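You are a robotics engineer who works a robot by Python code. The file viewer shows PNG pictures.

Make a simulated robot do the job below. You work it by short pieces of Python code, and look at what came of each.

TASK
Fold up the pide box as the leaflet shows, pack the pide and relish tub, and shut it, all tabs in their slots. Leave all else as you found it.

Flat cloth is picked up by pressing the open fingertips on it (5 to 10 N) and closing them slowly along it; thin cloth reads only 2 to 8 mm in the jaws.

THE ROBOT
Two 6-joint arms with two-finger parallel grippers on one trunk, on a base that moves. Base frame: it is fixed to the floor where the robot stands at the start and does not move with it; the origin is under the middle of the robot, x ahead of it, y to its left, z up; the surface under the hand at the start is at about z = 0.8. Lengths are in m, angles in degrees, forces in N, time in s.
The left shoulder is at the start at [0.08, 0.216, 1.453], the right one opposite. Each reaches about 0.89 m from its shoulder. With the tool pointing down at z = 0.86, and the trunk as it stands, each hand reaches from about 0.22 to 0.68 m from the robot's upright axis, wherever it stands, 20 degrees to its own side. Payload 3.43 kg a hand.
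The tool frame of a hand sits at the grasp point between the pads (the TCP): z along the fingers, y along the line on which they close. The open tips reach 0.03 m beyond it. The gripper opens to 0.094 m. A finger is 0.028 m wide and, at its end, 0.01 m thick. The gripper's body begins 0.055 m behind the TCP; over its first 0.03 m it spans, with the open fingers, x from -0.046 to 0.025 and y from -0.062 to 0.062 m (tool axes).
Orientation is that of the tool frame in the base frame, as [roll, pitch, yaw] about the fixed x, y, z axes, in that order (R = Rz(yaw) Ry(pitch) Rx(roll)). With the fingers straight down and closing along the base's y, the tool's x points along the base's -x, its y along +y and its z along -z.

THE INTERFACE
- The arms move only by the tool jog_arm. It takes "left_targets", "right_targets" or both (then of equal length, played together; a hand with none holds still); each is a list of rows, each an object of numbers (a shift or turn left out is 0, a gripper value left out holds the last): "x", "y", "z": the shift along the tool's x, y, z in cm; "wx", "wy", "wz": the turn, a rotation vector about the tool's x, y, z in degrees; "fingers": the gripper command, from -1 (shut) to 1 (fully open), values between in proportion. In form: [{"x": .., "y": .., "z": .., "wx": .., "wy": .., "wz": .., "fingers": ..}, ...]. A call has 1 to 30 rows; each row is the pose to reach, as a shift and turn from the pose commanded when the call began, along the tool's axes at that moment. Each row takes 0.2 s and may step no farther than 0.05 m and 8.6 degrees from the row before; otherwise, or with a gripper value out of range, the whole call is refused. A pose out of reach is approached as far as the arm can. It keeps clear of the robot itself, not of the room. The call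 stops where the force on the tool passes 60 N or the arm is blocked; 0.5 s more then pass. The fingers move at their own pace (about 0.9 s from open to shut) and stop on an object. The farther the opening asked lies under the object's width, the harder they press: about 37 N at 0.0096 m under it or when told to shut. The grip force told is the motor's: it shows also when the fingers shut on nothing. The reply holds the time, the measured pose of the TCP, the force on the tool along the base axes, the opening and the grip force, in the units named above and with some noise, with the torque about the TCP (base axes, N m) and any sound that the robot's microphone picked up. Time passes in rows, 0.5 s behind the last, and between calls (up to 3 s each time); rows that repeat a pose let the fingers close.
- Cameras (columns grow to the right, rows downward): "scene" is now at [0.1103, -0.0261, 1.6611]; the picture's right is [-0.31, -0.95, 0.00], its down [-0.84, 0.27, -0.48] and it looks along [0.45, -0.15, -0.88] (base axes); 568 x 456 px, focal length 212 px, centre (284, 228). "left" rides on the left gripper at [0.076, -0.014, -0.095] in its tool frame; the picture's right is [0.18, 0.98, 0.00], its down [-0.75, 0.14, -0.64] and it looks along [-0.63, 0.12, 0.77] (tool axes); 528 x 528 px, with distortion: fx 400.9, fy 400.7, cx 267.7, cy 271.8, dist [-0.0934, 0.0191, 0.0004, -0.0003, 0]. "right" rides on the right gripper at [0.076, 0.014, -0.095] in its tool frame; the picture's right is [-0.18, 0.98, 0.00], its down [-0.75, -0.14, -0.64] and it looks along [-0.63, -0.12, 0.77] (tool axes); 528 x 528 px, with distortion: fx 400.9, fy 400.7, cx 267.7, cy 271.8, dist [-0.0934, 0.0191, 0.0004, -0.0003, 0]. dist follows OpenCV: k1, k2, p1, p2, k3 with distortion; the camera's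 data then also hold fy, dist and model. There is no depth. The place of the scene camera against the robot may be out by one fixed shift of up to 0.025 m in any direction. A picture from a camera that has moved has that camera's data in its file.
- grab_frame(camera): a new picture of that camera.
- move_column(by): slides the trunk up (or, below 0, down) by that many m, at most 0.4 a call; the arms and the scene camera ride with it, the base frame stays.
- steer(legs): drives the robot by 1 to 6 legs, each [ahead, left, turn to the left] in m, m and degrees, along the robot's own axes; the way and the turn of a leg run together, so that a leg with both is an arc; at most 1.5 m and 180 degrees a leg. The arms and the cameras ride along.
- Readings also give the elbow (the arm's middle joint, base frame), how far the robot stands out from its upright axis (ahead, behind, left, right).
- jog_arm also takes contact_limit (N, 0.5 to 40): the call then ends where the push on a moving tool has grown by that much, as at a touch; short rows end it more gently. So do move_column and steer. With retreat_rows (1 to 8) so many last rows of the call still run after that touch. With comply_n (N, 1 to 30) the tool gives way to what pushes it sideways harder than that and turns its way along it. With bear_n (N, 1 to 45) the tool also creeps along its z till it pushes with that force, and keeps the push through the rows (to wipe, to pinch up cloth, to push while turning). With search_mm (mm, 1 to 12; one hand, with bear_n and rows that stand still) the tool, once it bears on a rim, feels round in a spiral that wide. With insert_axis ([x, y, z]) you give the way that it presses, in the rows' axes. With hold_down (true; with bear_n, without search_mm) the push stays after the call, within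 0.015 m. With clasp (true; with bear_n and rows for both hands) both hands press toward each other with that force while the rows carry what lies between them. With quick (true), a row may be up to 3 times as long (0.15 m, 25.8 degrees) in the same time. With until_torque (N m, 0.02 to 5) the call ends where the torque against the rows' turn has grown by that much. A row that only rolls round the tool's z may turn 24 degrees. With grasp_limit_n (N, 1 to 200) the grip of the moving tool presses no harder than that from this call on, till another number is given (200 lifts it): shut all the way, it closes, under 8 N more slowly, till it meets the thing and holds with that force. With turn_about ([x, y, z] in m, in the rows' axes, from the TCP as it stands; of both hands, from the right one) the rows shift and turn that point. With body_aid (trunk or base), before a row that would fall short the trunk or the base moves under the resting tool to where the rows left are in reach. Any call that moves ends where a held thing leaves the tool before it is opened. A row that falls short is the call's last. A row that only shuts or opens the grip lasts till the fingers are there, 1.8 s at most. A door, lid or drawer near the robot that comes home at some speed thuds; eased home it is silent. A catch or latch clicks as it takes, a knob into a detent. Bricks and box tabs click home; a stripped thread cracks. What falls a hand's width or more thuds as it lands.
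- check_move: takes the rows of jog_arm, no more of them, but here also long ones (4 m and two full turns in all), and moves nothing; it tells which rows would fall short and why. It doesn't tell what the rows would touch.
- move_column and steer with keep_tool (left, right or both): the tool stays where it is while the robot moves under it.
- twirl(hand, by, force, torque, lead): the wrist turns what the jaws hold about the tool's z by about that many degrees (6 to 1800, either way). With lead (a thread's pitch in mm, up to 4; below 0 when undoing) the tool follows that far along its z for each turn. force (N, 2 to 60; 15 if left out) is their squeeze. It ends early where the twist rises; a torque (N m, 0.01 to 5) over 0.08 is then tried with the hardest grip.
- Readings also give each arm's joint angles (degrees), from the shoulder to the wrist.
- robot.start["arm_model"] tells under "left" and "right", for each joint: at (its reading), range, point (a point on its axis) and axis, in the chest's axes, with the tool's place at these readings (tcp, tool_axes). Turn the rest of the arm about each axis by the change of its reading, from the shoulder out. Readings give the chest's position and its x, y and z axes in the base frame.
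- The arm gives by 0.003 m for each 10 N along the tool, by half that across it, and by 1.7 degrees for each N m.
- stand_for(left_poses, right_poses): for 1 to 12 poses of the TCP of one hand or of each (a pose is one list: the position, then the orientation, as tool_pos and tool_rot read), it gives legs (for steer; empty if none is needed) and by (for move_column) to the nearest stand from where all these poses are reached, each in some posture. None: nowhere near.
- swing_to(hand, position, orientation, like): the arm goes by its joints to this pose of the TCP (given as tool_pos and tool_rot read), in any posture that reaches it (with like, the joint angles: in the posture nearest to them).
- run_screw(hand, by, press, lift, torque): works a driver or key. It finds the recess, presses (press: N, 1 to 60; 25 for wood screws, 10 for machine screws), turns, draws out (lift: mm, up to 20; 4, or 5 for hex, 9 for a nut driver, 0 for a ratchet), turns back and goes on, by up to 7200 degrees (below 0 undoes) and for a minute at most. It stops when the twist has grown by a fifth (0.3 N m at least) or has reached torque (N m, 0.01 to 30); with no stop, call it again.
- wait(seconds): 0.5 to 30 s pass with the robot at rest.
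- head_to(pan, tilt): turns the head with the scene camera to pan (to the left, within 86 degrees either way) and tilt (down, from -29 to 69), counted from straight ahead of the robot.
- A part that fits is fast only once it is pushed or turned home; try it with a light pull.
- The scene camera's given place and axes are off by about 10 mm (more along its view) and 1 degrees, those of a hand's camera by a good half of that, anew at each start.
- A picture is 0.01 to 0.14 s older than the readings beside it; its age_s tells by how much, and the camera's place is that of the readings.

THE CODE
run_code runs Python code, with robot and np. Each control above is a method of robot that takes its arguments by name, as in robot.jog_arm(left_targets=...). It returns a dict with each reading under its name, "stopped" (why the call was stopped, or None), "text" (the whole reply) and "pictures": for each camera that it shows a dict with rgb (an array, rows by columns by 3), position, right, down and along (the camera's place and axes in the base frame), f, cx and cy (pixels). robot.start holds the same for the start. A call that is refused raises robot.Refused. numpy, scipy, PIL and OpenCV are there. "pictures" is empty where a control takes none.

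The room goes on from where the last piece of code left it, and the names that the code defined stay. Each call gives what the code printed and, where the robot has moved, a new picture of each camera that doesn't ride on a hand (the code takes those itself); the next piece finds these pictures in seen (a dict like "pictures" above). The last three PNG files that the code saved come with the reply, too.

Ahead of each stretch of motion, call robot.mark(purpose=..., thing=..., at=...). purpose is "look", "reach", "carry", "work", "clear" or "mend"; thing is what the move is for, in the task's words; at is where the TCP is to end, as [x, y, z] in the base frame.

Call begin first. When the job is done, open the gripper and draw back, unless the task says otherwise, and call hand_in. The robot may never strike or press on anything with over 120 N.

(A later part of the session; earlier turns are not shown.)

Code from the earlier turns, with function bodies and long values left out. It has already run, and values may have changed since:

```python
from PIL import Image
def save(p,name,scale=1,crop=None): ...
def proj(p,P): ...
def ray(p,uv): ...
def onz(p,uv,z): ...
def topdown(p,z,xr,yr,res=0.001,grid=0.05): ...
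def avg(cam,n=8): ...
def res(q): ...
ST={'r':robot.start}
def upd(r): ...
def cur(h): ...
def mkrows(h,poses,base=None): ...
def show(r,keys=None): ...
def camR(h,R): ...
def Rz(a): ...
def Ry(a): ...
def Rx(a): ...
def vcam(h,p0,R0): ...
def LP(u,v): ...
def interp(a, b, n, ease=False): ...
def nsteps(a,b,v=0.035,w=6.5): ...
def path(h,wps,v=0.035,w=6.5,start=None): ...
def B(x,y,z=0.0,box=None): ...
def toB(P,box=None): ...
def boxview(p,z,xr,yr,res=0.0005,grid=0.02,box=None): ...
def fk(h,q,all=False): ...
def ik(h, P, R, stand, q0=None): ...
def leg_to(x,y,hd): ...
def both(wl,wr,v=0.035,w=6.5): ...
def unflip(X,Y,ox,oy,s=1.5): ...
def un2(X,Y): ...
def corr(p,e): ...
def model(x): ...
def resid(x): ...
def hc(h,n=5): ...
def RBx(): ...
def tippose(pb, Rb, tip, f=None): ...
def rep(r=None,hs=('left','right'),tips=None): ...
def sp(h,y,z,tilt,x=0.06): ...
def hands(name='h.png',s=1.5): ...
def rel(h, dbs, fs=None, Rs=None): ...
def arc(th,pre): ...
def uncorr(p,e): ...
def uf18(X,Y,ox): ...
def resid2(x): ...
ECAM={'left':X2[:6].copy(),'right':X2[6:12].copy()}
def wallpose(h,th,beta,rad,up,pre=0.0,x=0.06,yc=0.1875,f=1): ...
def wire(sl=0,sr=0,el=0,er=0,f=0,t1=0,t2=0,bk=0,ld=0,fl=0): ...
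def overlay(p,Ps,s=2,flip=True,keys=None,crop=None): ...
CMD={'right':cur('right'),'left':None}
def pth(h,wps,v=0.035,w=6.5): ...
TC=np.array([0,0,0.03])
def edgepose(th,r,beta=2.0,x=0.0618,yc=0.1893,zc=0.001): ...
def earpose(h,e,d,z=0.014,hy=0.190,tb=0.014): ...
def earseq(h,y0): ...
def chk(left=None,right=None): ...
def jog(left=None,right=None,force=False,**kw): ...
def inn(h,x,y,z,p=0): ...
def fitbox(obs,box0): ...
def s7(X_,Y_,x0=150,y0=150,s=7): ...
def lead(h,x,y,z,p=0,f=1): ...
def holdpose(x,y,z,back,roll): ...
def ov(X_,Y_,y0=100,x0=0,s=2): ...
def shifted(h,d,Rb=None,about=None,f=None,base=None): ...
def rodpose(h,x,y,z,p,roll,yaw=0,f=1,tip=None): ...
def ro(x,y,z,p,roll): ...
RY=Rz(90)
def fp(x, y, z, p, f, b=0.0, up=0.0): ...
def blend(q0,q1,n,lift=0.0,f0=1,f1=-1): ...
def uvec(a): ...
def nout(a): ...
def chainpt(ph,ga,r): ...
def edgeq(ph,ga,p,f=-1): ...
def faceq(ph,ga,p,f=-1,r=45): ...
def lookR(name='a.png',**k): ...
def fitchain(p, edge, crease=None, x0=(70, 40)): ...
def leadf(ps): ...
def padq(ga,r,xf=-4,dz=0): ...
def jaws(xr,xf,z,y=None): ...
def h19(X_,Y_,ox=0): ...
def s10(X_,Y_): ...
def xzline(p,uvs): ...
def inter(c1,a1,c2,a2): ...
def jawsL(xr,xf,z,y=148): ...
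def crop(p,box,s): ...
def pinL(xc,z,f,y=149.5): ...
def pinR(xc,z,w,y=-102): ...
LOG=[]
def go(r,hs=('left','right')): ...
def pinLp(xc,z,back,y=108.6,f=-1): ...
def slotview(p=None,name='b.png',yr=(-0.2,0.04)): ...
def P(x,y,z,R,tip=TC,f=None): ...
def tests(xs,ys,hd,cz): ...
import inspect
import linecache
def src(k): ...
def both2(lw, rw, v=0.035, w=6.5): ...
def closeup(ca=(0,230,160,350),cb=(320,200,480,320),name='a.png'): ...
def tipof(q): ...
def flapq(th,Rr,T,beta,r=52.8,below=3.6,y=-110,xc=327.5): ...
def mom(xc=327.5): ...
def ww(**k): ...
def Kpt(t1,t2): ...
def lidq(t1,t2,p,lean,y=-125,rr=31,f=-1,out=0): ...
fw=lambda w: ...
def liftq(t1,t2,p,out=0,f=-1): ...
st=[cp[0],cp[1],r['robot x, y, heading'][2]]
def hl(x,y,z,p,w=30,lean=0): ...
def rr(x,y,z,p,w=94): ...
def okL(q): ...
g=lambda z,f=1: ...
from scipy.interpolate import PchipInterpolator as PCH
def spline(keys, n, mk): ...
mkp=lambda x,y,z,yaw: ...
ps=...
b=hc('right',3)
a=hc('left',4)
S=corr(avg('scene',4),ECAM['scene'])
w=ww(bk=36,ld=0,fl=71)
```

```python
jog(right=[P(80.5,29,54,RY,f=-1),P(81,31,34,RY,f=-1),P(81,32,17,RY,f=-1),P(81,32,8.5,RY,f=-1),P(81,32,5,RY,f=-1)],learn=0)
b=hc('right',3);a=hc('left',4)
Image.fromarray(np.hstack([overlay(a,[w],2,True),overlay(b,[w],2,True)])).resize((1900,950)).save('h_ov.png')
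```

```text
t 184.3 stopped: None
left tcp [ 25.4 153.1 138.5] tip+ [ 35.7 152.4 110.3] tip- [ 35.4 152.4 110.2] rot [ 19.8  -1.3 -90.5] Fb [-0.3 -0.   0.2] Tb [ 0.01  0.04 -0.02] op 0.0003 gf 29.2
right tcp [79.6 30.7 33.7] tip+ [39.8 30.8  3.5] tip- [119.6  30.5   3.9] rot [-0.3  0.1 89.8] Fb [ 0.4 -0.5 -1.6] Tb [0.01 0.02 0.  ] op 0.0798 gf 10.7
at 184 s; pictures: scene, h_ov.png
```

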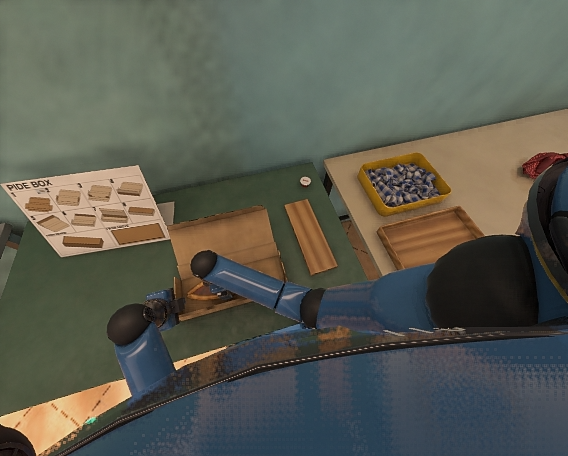

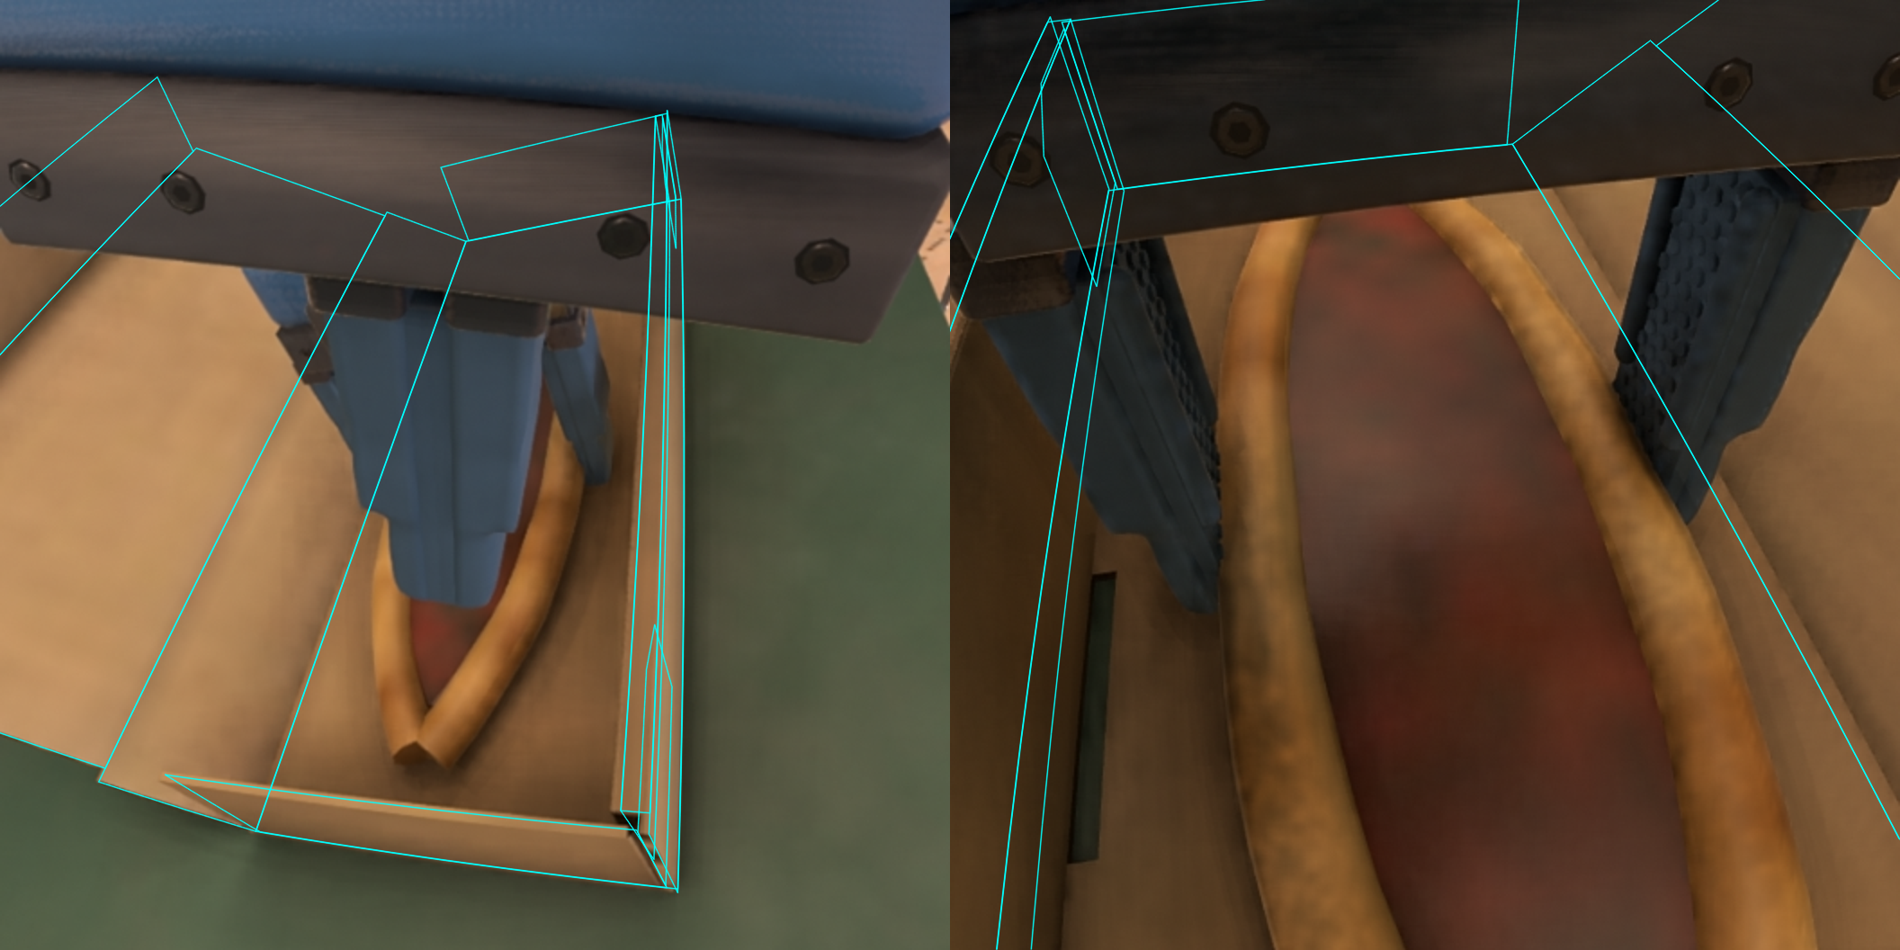

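```python
robot.mark(purpose='clear',thing='pide',at=P(81,30,60,RY)[0].tolist())
jog(right=[P(81,32,4.2,RY,f=-1),P(81,32,4.2,RY,f=fw(88)),P(81,32,4.5,RY,f=fw(93)),P(81,32,14,RY,f=fw(93)),P(81,31,38,RY,f=fw(93))],learn=0)
a=hc('left',3)
mkt=lambda x,y,z,yaw,p,w: P(x,y,z,Rz(yaw)*Ry(-p),f=fw(w))
ps=spline([(81,31,38,90,0,93),(82,12,74,88,1,93),(88,-60,88,76,4,90),(112,-155,92,56,9,86),(200,-290,90,26,16,82),(335,-372,76,2,21,78),(438,-393,56,-8,23,78)],None,mkt)
print(len(ps),chk(None,ps))
robot.mark(purpose='reach',thing='relish tub',at=P(461,-397,12,Rz(-8)*Ry(-23))[0].tolist())
jog(right=ps,learn=0)
b=hc('right',6);S=corr(avg('scene',6),ECAM['scene'])
Image.fromarray(np.hstack([overlay(a,[w],2,True),overlay(b,[w],2,True)])).resize((1900,950)).save('h_ov.png')
Image.fromarray(np.hstack([boxview(b,z,(0.39,0.51),(-0.45,-0.34),res=0.0002,grid=0.01) for z in (0.0,0.026,0.031)])).save('a.png')
Image.fromarray(overlay(S,[w],5,flip=False,crop=(140,150,380,340))).save('s_ov.png')
```

```text
t 186.1 stopped: None
left tcp [ 25.2 153.1 138.4] tip+ [ 35.5 152.3 110.2] tip- [ 35.2 152.3 110.1] rot [ 19.8  -1.3 -90.5] Fb [ 0.3 -0.5  0.2] Tb [-0.03 -0.02  0.01] op 0.0003 gf 28.8
right tcp [80.1 30.3 68. ] tip+ [33.8 30.5 37.7] tip- [126.7  30.   38.3] rot [-0.4 -0.  89.7] Fb [ 0.1 -0.   0.3] Tb [-0.   -0.02 -0.01] op 0.0929 gf 0.0
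19 every row is in reach
t 190.8 stopped: None
left tcp [ 25.7 153.  138.3] tip+ [ 36.  152.3 110.1] tip- [ 35.7 152.3 110. ] rot [ 19.8  -1.3 -90.5] Fb [-0.1  0.7  0. ] Tb [ 0.    0.01 -0.04] op 0.0003 gf 28.9
right tcp [ 424.2 -390.9   88.1] tip+ [ 441.5 -352.7   60.5] tip- [ 430.7 -432.5   60.7] rot [ -0.1 -23.5  -7.7] Fb [ 0.2 -0.2  0.9] Tb [ 0.02 -0.05 -0.01] op 0.0805 gf 0.1
at 191 s; pictures: scene, h_ov.png, a.png, s_ov.png
```

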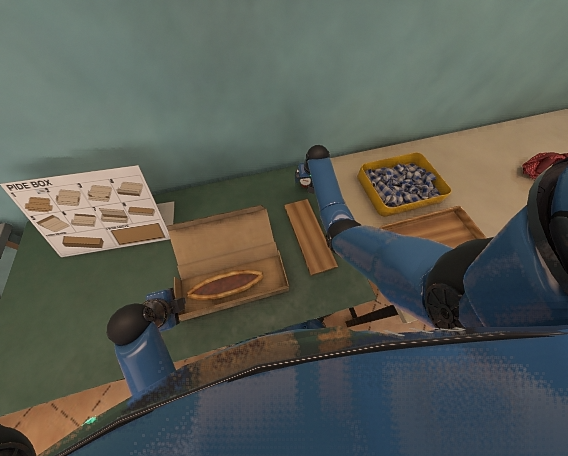

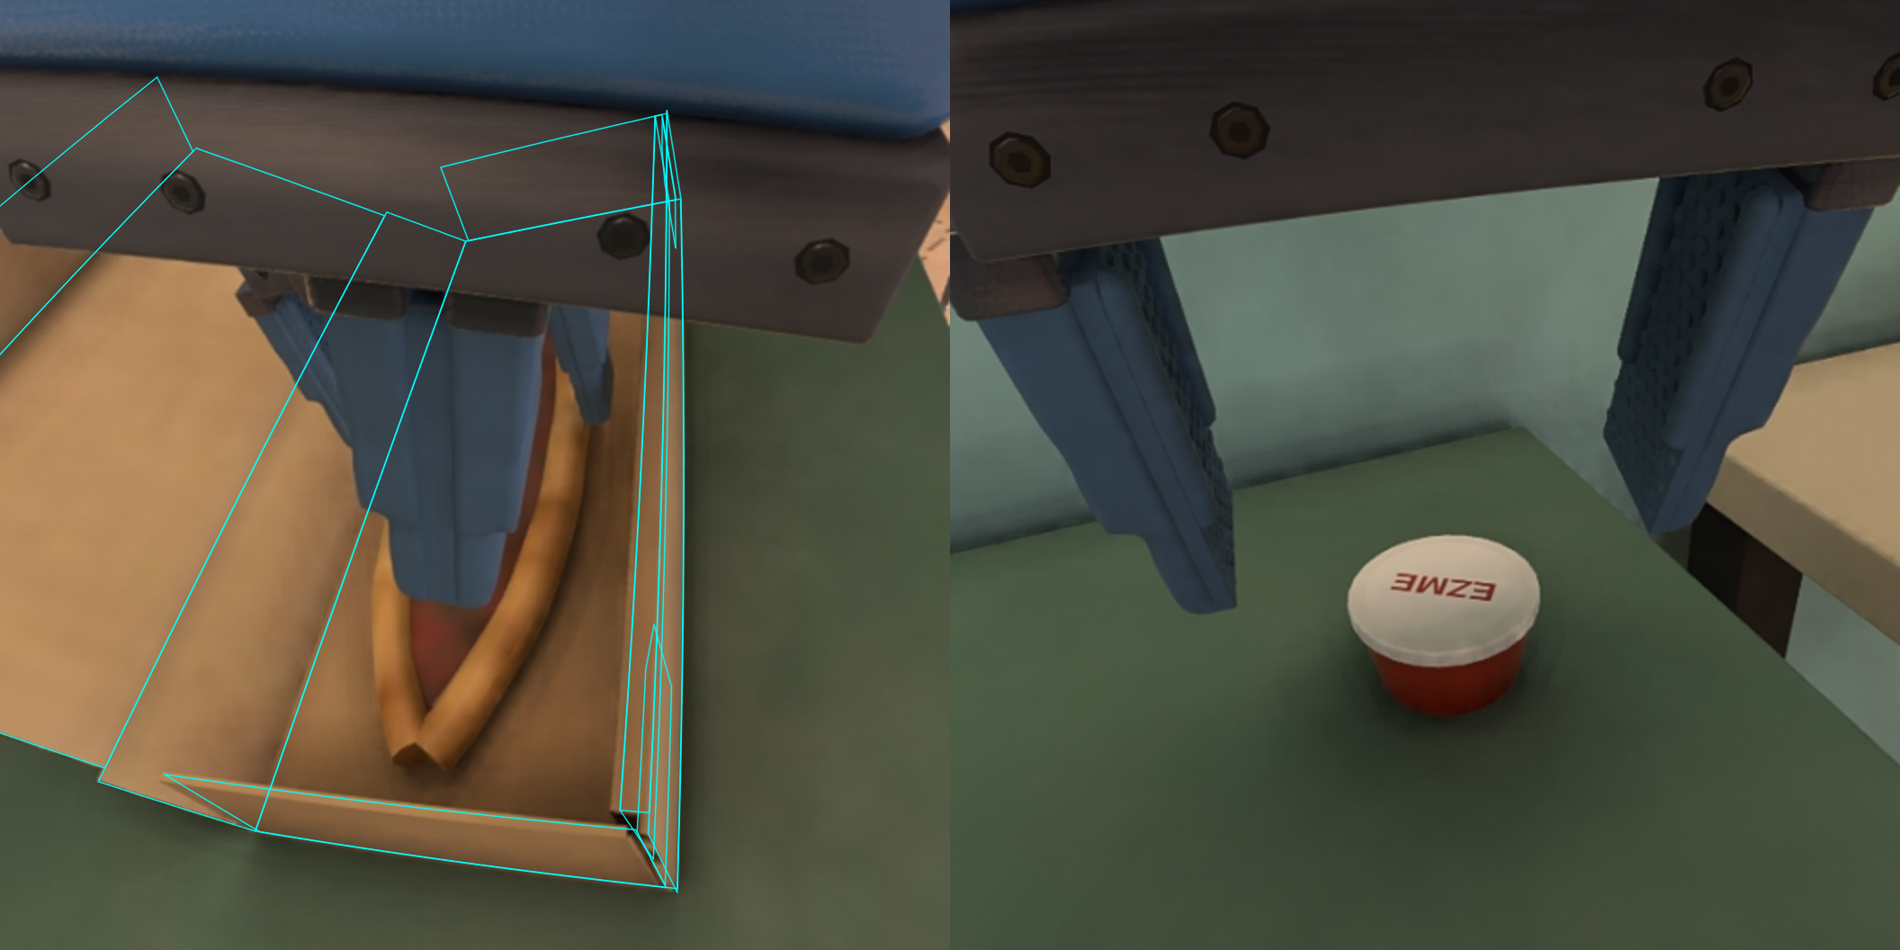

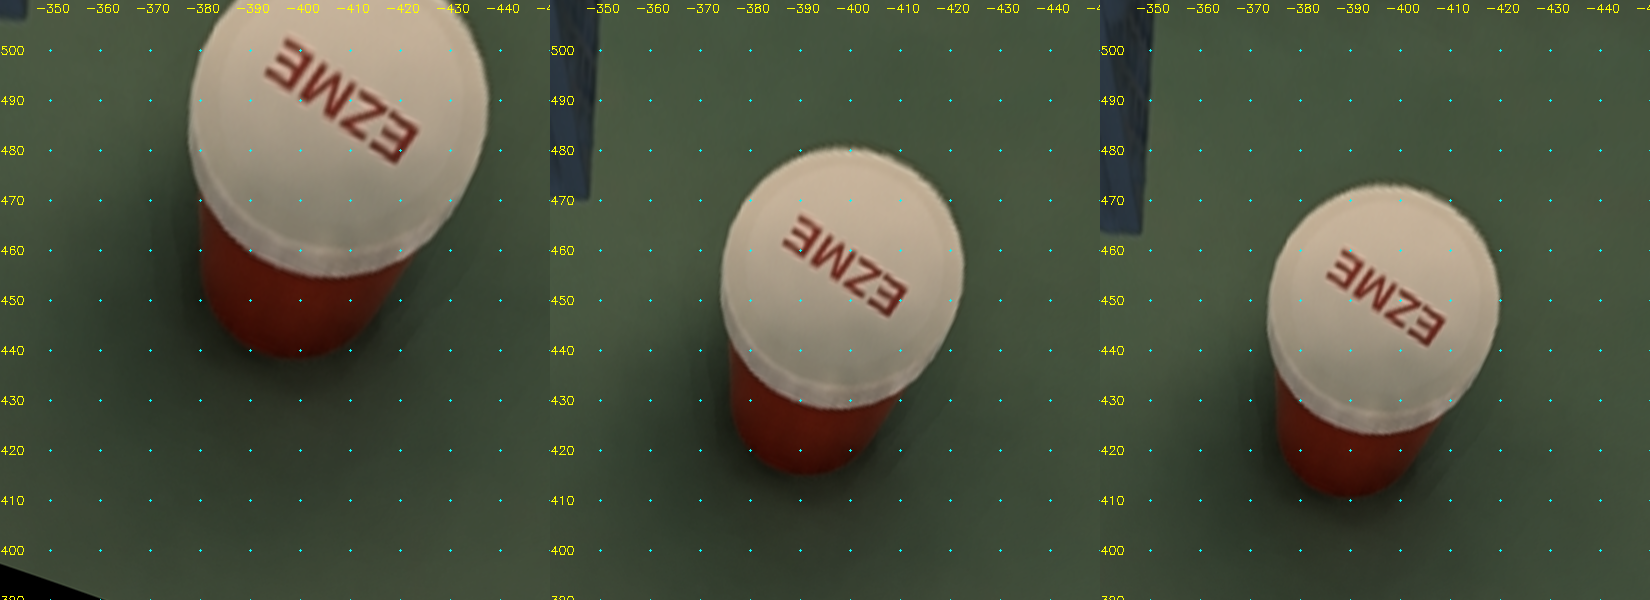

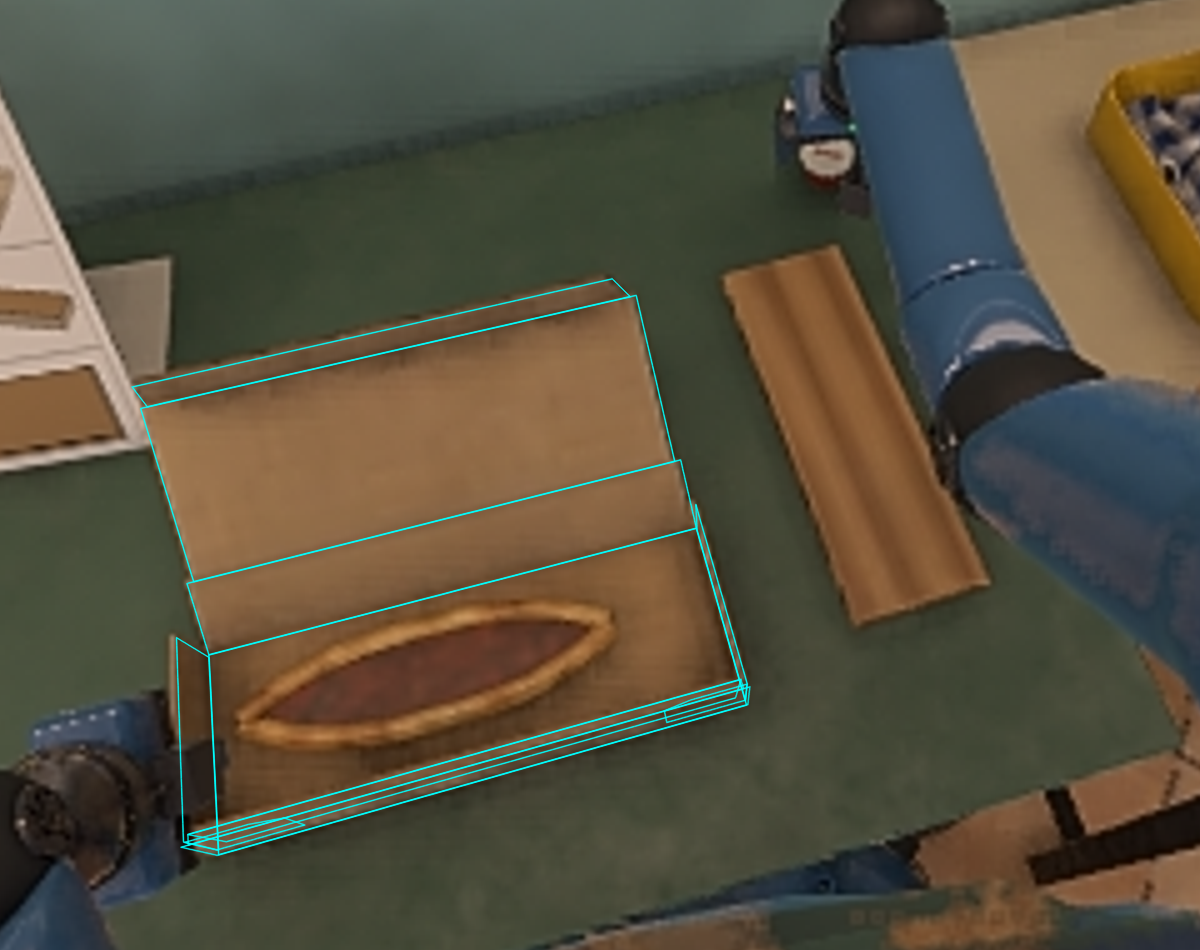

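```python
jog(right=[mkt(450,-397,40,-8,23,76),mkt(459,-398.7,22,-8,23,72),mkt(463,-399.4,11,-8,23,66),mkt(463,-399.4,10,-8,23,58)],learn=0)
print(ST['r']['right_joint angles'])
b=hc('right',3);Image.fromarray(b['rgb'][::-1,::-1]).resize((950,950),Image.BICUBIC).save('a.png')
```

```text
t 192.6 stopped: None
left tcp [ 25.3 153.  138.5] tip+ [ 35.6 152.3 110.3] tip- [ 35.3 152.3 110.2] rot [ 19.8  -1.3 -90.5] Fb [-0.3  0.6  0.1] Tb [ 0.    0.   -0.01] op 0.0003 gf 28.9
right tcp [ 451.5 -398.9   40.7] tip+ [ 467.6 -369.1   13.1] tip- [ 458.9 -432.    13.2] rot [ -0.1 -23.4  -7.9] Fb [ 0.2 -0.1  0.1] Tb [0.01 0.02 0.01] op 0.0636 gf 0.1
[10.5, 39.2, 0.0, 36.8, 0.1, -52.5, -0.3]
at 193 s; pictures: scene, a.png
```

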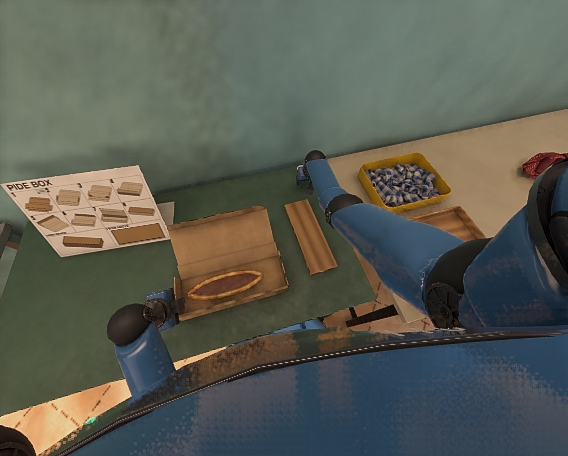

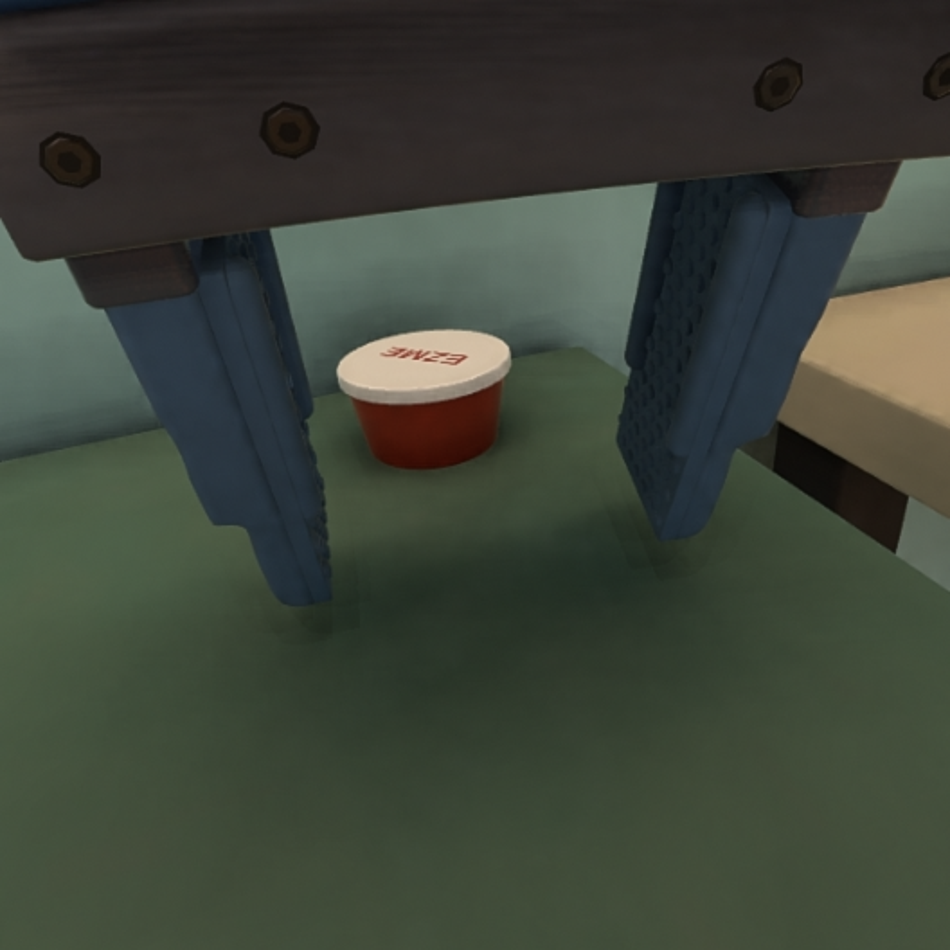

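```python
b2=hc('right',6)
Image.fromarray(np.hstack([boxview(b2,z,(0.43,0.62),(-0.47,-0.34),res=0.00025,grid=0.01) for z in (0.0,0.026)])).save('a.png')
print(toB(b2['position'])*1000, LOG[-1])
S=corr(avg('scene',6),ECAM['scene']);save(S,'s.png',8,(260,130,380,230))
```

```text
[ 343.4204 -368.2619   91.2375] time: 192.6
left_tool_pos: [0.5319, -0.0752, 0.9389]
left_tool_rot: [160.2, 1.3, 102.1]
left_wrist_force: [-0.4, 0.5, 0.1]
left_torque: [0.0, 0.0, -0.01]
left_opening: 0.0003
left_finger_force: 28.9
left_joint angles: [11.0, -30.8, 0.0, 138.7, 5.8, -88.9, -102.8]
left_elbow: [0.1831, -0.2237, 1.0679]
right_tool_pos: [1.068, -0.5211, 0.8411]
right_tool_rot: [-179.9, 23.4, -175.3]
right_wrist_force: [0.2, -0.1, 0.1]
right_torque: [0.01, 0.02, 0.01]
right_opening: 0.0636
right_finger_force: 0.1
right_joint angles: [10.5, 39.2, 0.0, 36.8, 0.1, -52.5, -0.3]
right_elbow: [0.6869, -0.5511, 1.1404]
right joints allow a turn about the tool's z of: [170.0, -170.0]
trunk travel left (down, up): [-0.732, 0.108]
robot x, y, heading: [0.2988, -0.3811, 15.2]
stands out: [0.738, 0.374, 0.347, 0.38]
chest position: [0.2992, -0.3844, 1.3992]
chest axes: [[0.9657, 0.2597, -0.0001], [-0.2597, 0.9657, 0.0], [0.0001, 0.0, 1.0]]
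head pan, tilt: [-18.0, 61.5]
stops so far: 1, the hardest at 61 N
at 193 s; pictures: a.png, s.png
```

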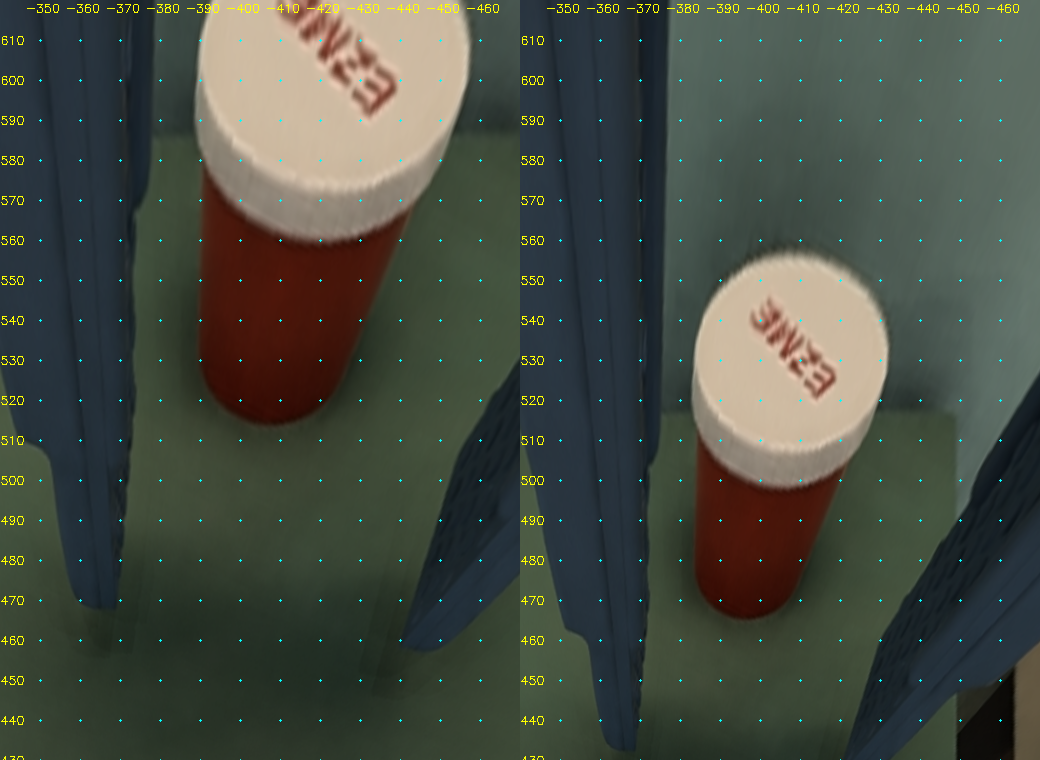

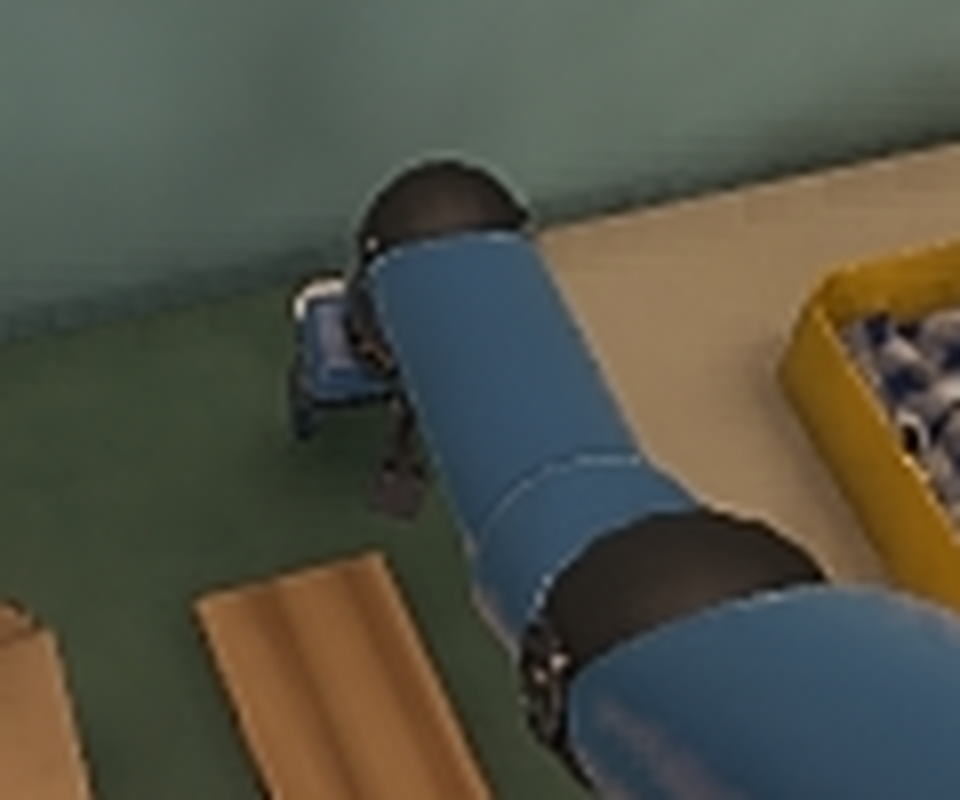

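```python
for cz in [1.40,1.35,1.335]:
    for p in [30,37,42]:
        d=14.5*np.tan(np.radians(p));q=mkt(532+d,-408-0.14*d,10.5,-8,p,80)
        print(cz,p,*ik('right',q[0],q[1],st+[cz],[10,39,0,40,0,-50,0])[:2])
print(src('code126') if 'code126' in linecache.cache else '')
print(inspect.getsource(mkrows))
print(mkrows('right',[mkt(450,-397,40,-8,23,76),mkt(459,-398.7,22,-8,23,72)],base=mkt(438,-393,56,-8,23,78)[:2]))
```

```text
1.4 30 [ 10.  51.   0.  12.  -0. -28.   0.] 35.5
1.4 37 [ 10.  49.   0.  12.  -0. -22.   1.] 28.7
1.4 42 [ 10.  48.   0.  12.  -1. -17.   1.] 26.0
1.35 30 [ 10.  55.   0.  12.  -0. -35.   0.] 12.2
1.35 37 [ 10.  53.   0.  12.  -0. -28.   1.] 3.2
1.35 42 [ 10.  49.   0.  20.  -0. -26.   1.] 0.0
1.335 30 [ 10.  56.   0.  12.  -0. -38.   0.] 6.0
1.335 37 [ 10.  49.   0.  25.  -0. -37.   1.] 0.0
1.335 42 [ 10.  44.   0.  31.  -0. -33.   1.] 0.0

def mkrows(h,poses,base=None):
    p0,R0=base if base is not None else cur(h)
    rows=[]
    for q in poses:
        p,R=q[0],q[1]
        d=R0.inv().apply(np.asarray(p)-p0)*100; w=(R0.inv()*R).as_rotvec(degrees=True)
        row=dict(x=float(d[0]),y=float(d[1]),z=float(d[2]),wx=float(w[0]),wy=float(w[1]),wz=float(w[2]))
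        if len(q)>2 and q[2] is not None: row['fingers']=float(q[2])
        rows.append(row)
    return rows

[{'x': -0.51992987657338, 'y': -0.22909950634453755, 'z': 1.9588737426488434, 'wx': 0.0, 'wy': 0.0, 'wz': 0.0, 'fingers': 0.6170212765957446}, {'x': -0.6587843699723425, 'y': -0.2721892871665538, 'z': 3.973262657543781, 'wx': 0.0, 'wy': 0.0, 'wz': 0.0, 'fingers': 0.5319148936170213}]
at 193 s; pictures: none, as the robot has not moved
```

```python
RL=Ry(-33)*Rx(-28)*Rz(-90)
qh=P(-5,-25,76,RL,f=-1)
L=interp(CMD['left'],qh,8,ease=True)
R=interp((CMD['right'][0],CMD['right'][1],fw(80)),mkt(482,-402,24,-8,37,80),4);R=R+[R[-1]]*4
print(chk(L,R), ik('left',qh[0],qh[1],st+[1.32],ST['r']['left_joint angles'])[:2], ik('right',R[-1][0],R[-1][1],st+[1.40],[10,39,0,40,0,-50,0])[:2])
robot.mark(purpose='mend',thing='relish tub',at=mkt(543,-409.5,11,-8,37,80)[0].tolist())
jog(left=L,right=R,learn=0)
r=go(robot.move_column(by=-0.08,keep_tool='both'));print(r['chest position'],r['left_joint angles'],r['right_joint angles'])
b2=hc('right',6);a=hc('left',4)
Image.fromarray(np.hstack([boxview(b2,z,(0.47,0.60),(-0.47,-0.34),res=0.00025,grid=0.01) for z in (0.0,0.026)])).save('a.png')
Image.fromarray(np.hstack([overlay(a,[w],2,True),overlay(b2,[w],2,True)])).resize((1900,950)).save('h_ov.png')
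```

```text
every row is in reach (array([-25., -45.,   0., 144.,  17., -60., -79.]), 0.0) (array([ 10.,  33.,   0.,  45.,  -0., -41.,   0.]), 0.0)
t 194.6 stopped: None
left tcp [-18.8 -13.9  93.5] tip+ [ -4.1 -27.8  71.4] tip- [ -4.4 -27.8  71.2] rot [  36.4  -23.1 -105.8] Fb [0.  0.6 0.2] Tb [-0.03  0.01  0.03] op 0.0003 gf 28.7
right tcp [ 464.5 -399.    50.1] tip+ [ 488.1 -361.7   26.4] tip- [ 477.  -441.2   26.2] rot [  0.1 -37.5  -8. ] Fb [-0.3 -0.  -0.4] Tb [ 0.01 -0.   -0.03] op 0.0803 gf 0.0
t 196.4 stopped: None
left tcp [-18.  -14.3  95.8] tip+ [ -3.3 -28.2  73.7] tip- [ -3.6 -28.2  73.5] rot [  36.4  -23.1 -105.9] Fb [ 0.4  0.2 -0.2] Tb [ 0.04  0.   -0.02] op 0.0003 gf 28.5
right tcp [ 464.2 -399.1   50.6] tip+ [ 487.8 -361.9   26.9] tip- [ 476.8 -441.4   26.7] rot [  0.1 -37.5  -8. ] Fb [-0.1 -1.  -0.7] Tb [-0.02  0.01  0.  ] op 0.0803 gf 0.1
[0.2986, -0.3841, 1.3226] [-28.2, -44.9, 0.0, 142.8, 14.3, -57.9, -75.7] [10.5, 28.6, 0.0, 66.7, 0.3, -57.7, -0.3]
at 196 s; pictures: scene, a.png, h_ov.png
```

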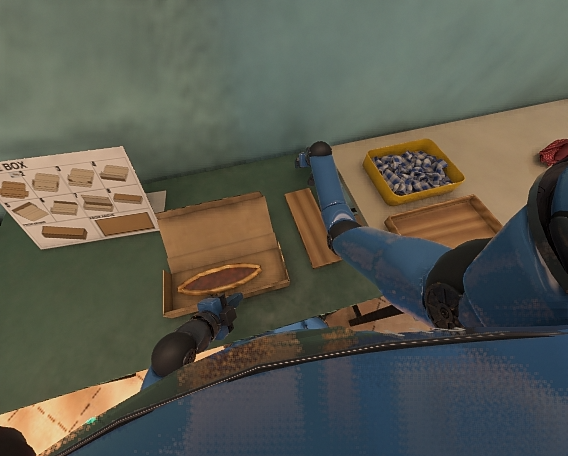

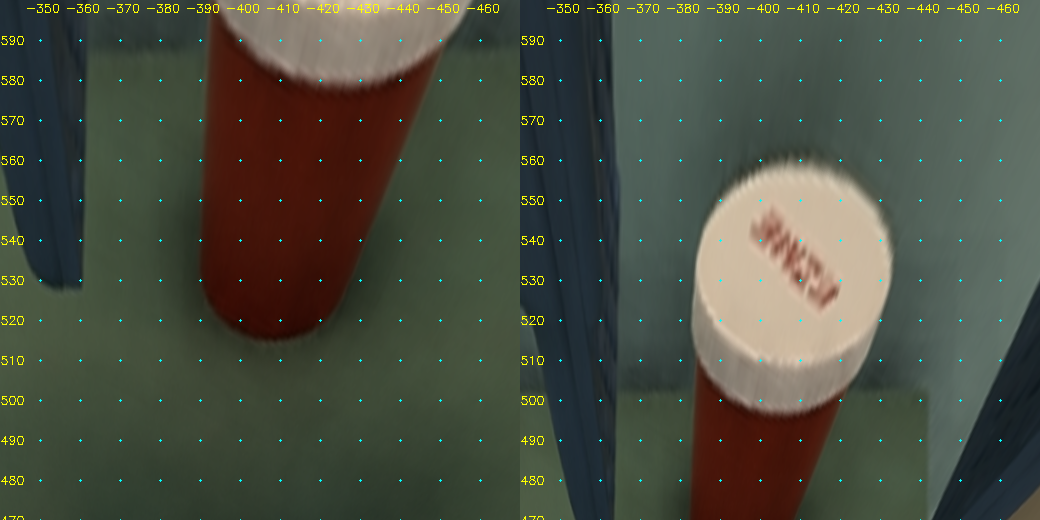

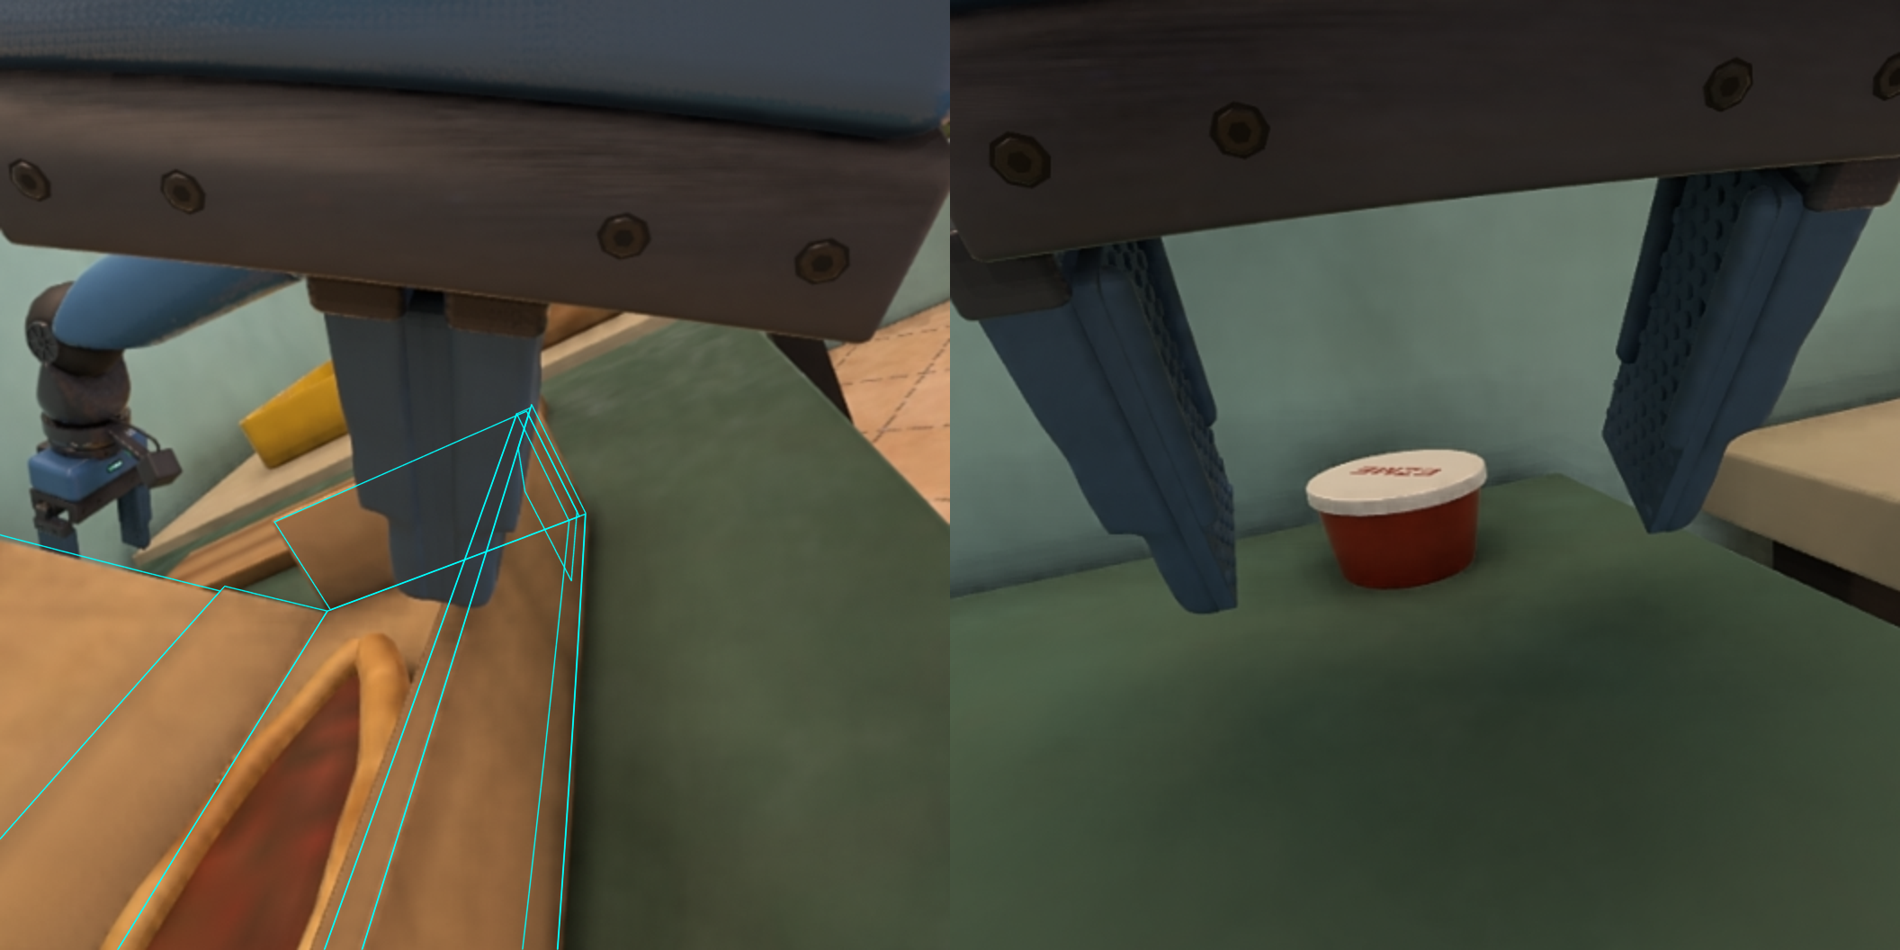

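```python
nf=lambda q:(q[0],q[1],None)
robot.mark(purpose='reach',thing='relish tub',at=mkt(542,-409,10,-8,37,80)[0].tolist())
jog(right=[nf(mkt(x,-402-0.12*(x-482),z,-8,37,80)) for x,z in [(497,20),(514,15),(530,11.5),(539,10.3),(542,10)]],learn=0)
print(ST['r']['right_joint angles'])
b=hc('right',3);Image.fromarray(b['rgb'][::-1,::-1]).resize((950,950),Image.BICUBIC).save('a.png')
Image.fromarray(np.hstack([boxview(b,z,(0.47,0.60),(-0.47,-0.34),res=0.00025,grid=0.01) for z in (0.0,0.026)])).save('b.png')
```

```text
t 197.8 stopped: None
left tcp [-18.  -14.4  95.5] tip+ [ -3.3 -28.3  73.4] tip- [ -3.6 -28.3  73.2] rot [  36.4  -23.1 -105.9] Fb [-0.3 -0.3  0.1] Tb [0.01 0.01 0.04] op 0.0003 gf 28.8
right tcp [ 524.1 -408.    35.7] tip+ [ 547.7 -370.7   12. ] tip- [ 536.7 -450.2   11.8] rot [  0.1 -37.5  -8. ] Fb [0.1 0.7 0.8] Tb [-0.01  0.02 -0.02] op 0.0803 gf 0.1
[10.4, 44.1, 0.0, 36.5, 0.3, -43.0, -0.2]
at 198 s; pictures: scene, a.png, b.png
```

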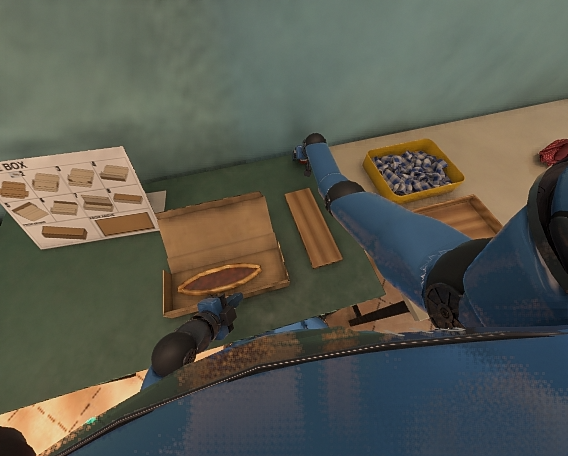

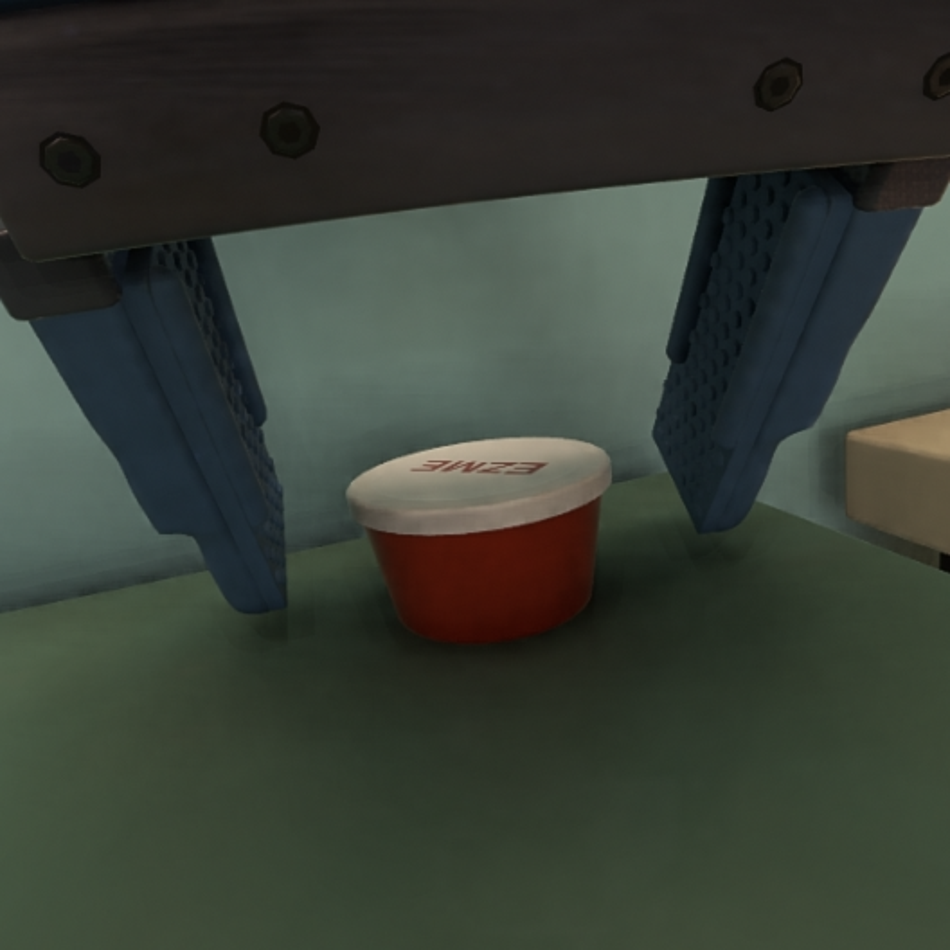

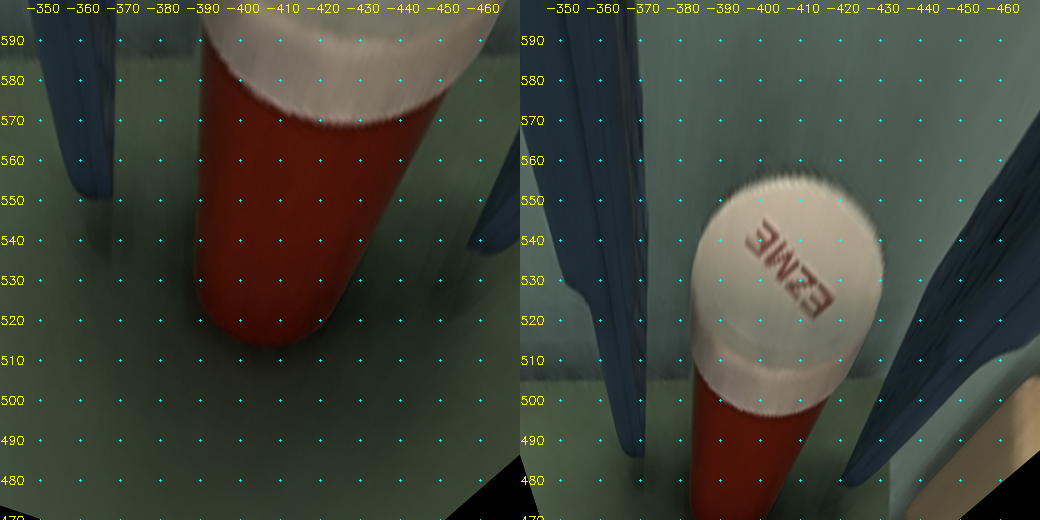

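```python
q=mkt(541.8,-407.6,10,-8,37,80)
jog(right=[nf(q),(q[0],q[1],-1)],learn=0,grasp_limit_n=7)
b=hc('right',3);Image.fromarray(b['rgb'][::-1,::-1]).resize((950,950),Image.BICUBIC).save('a.png')
```

```text
t 200.6 stopped: None
left tcp [-17.9 -14.3  95.5] tip+ [ -3.2 -28.3  73.4] tip- [ -3.5 -28.3  73.2] rot [  36.4  -23.1 -105.9] Fb [-0.1  0.1 -0.1] Tb [ 0.    0.   -0.01] op 0.0003 gf 28.5
right tcp [ 524.7 -405.4   36.3] tip+ [ 546.  -384.    12.5] tip- [ 539.6 -431.5   12.5] rot [  0.1 -37.5  -7.8] Fb [ 0.1  0.1 -0.2] Tb [-0.02 -0.02  0.02] op 0.0479 gf 7.2
at 201 s; pictures: scene, a.png
```

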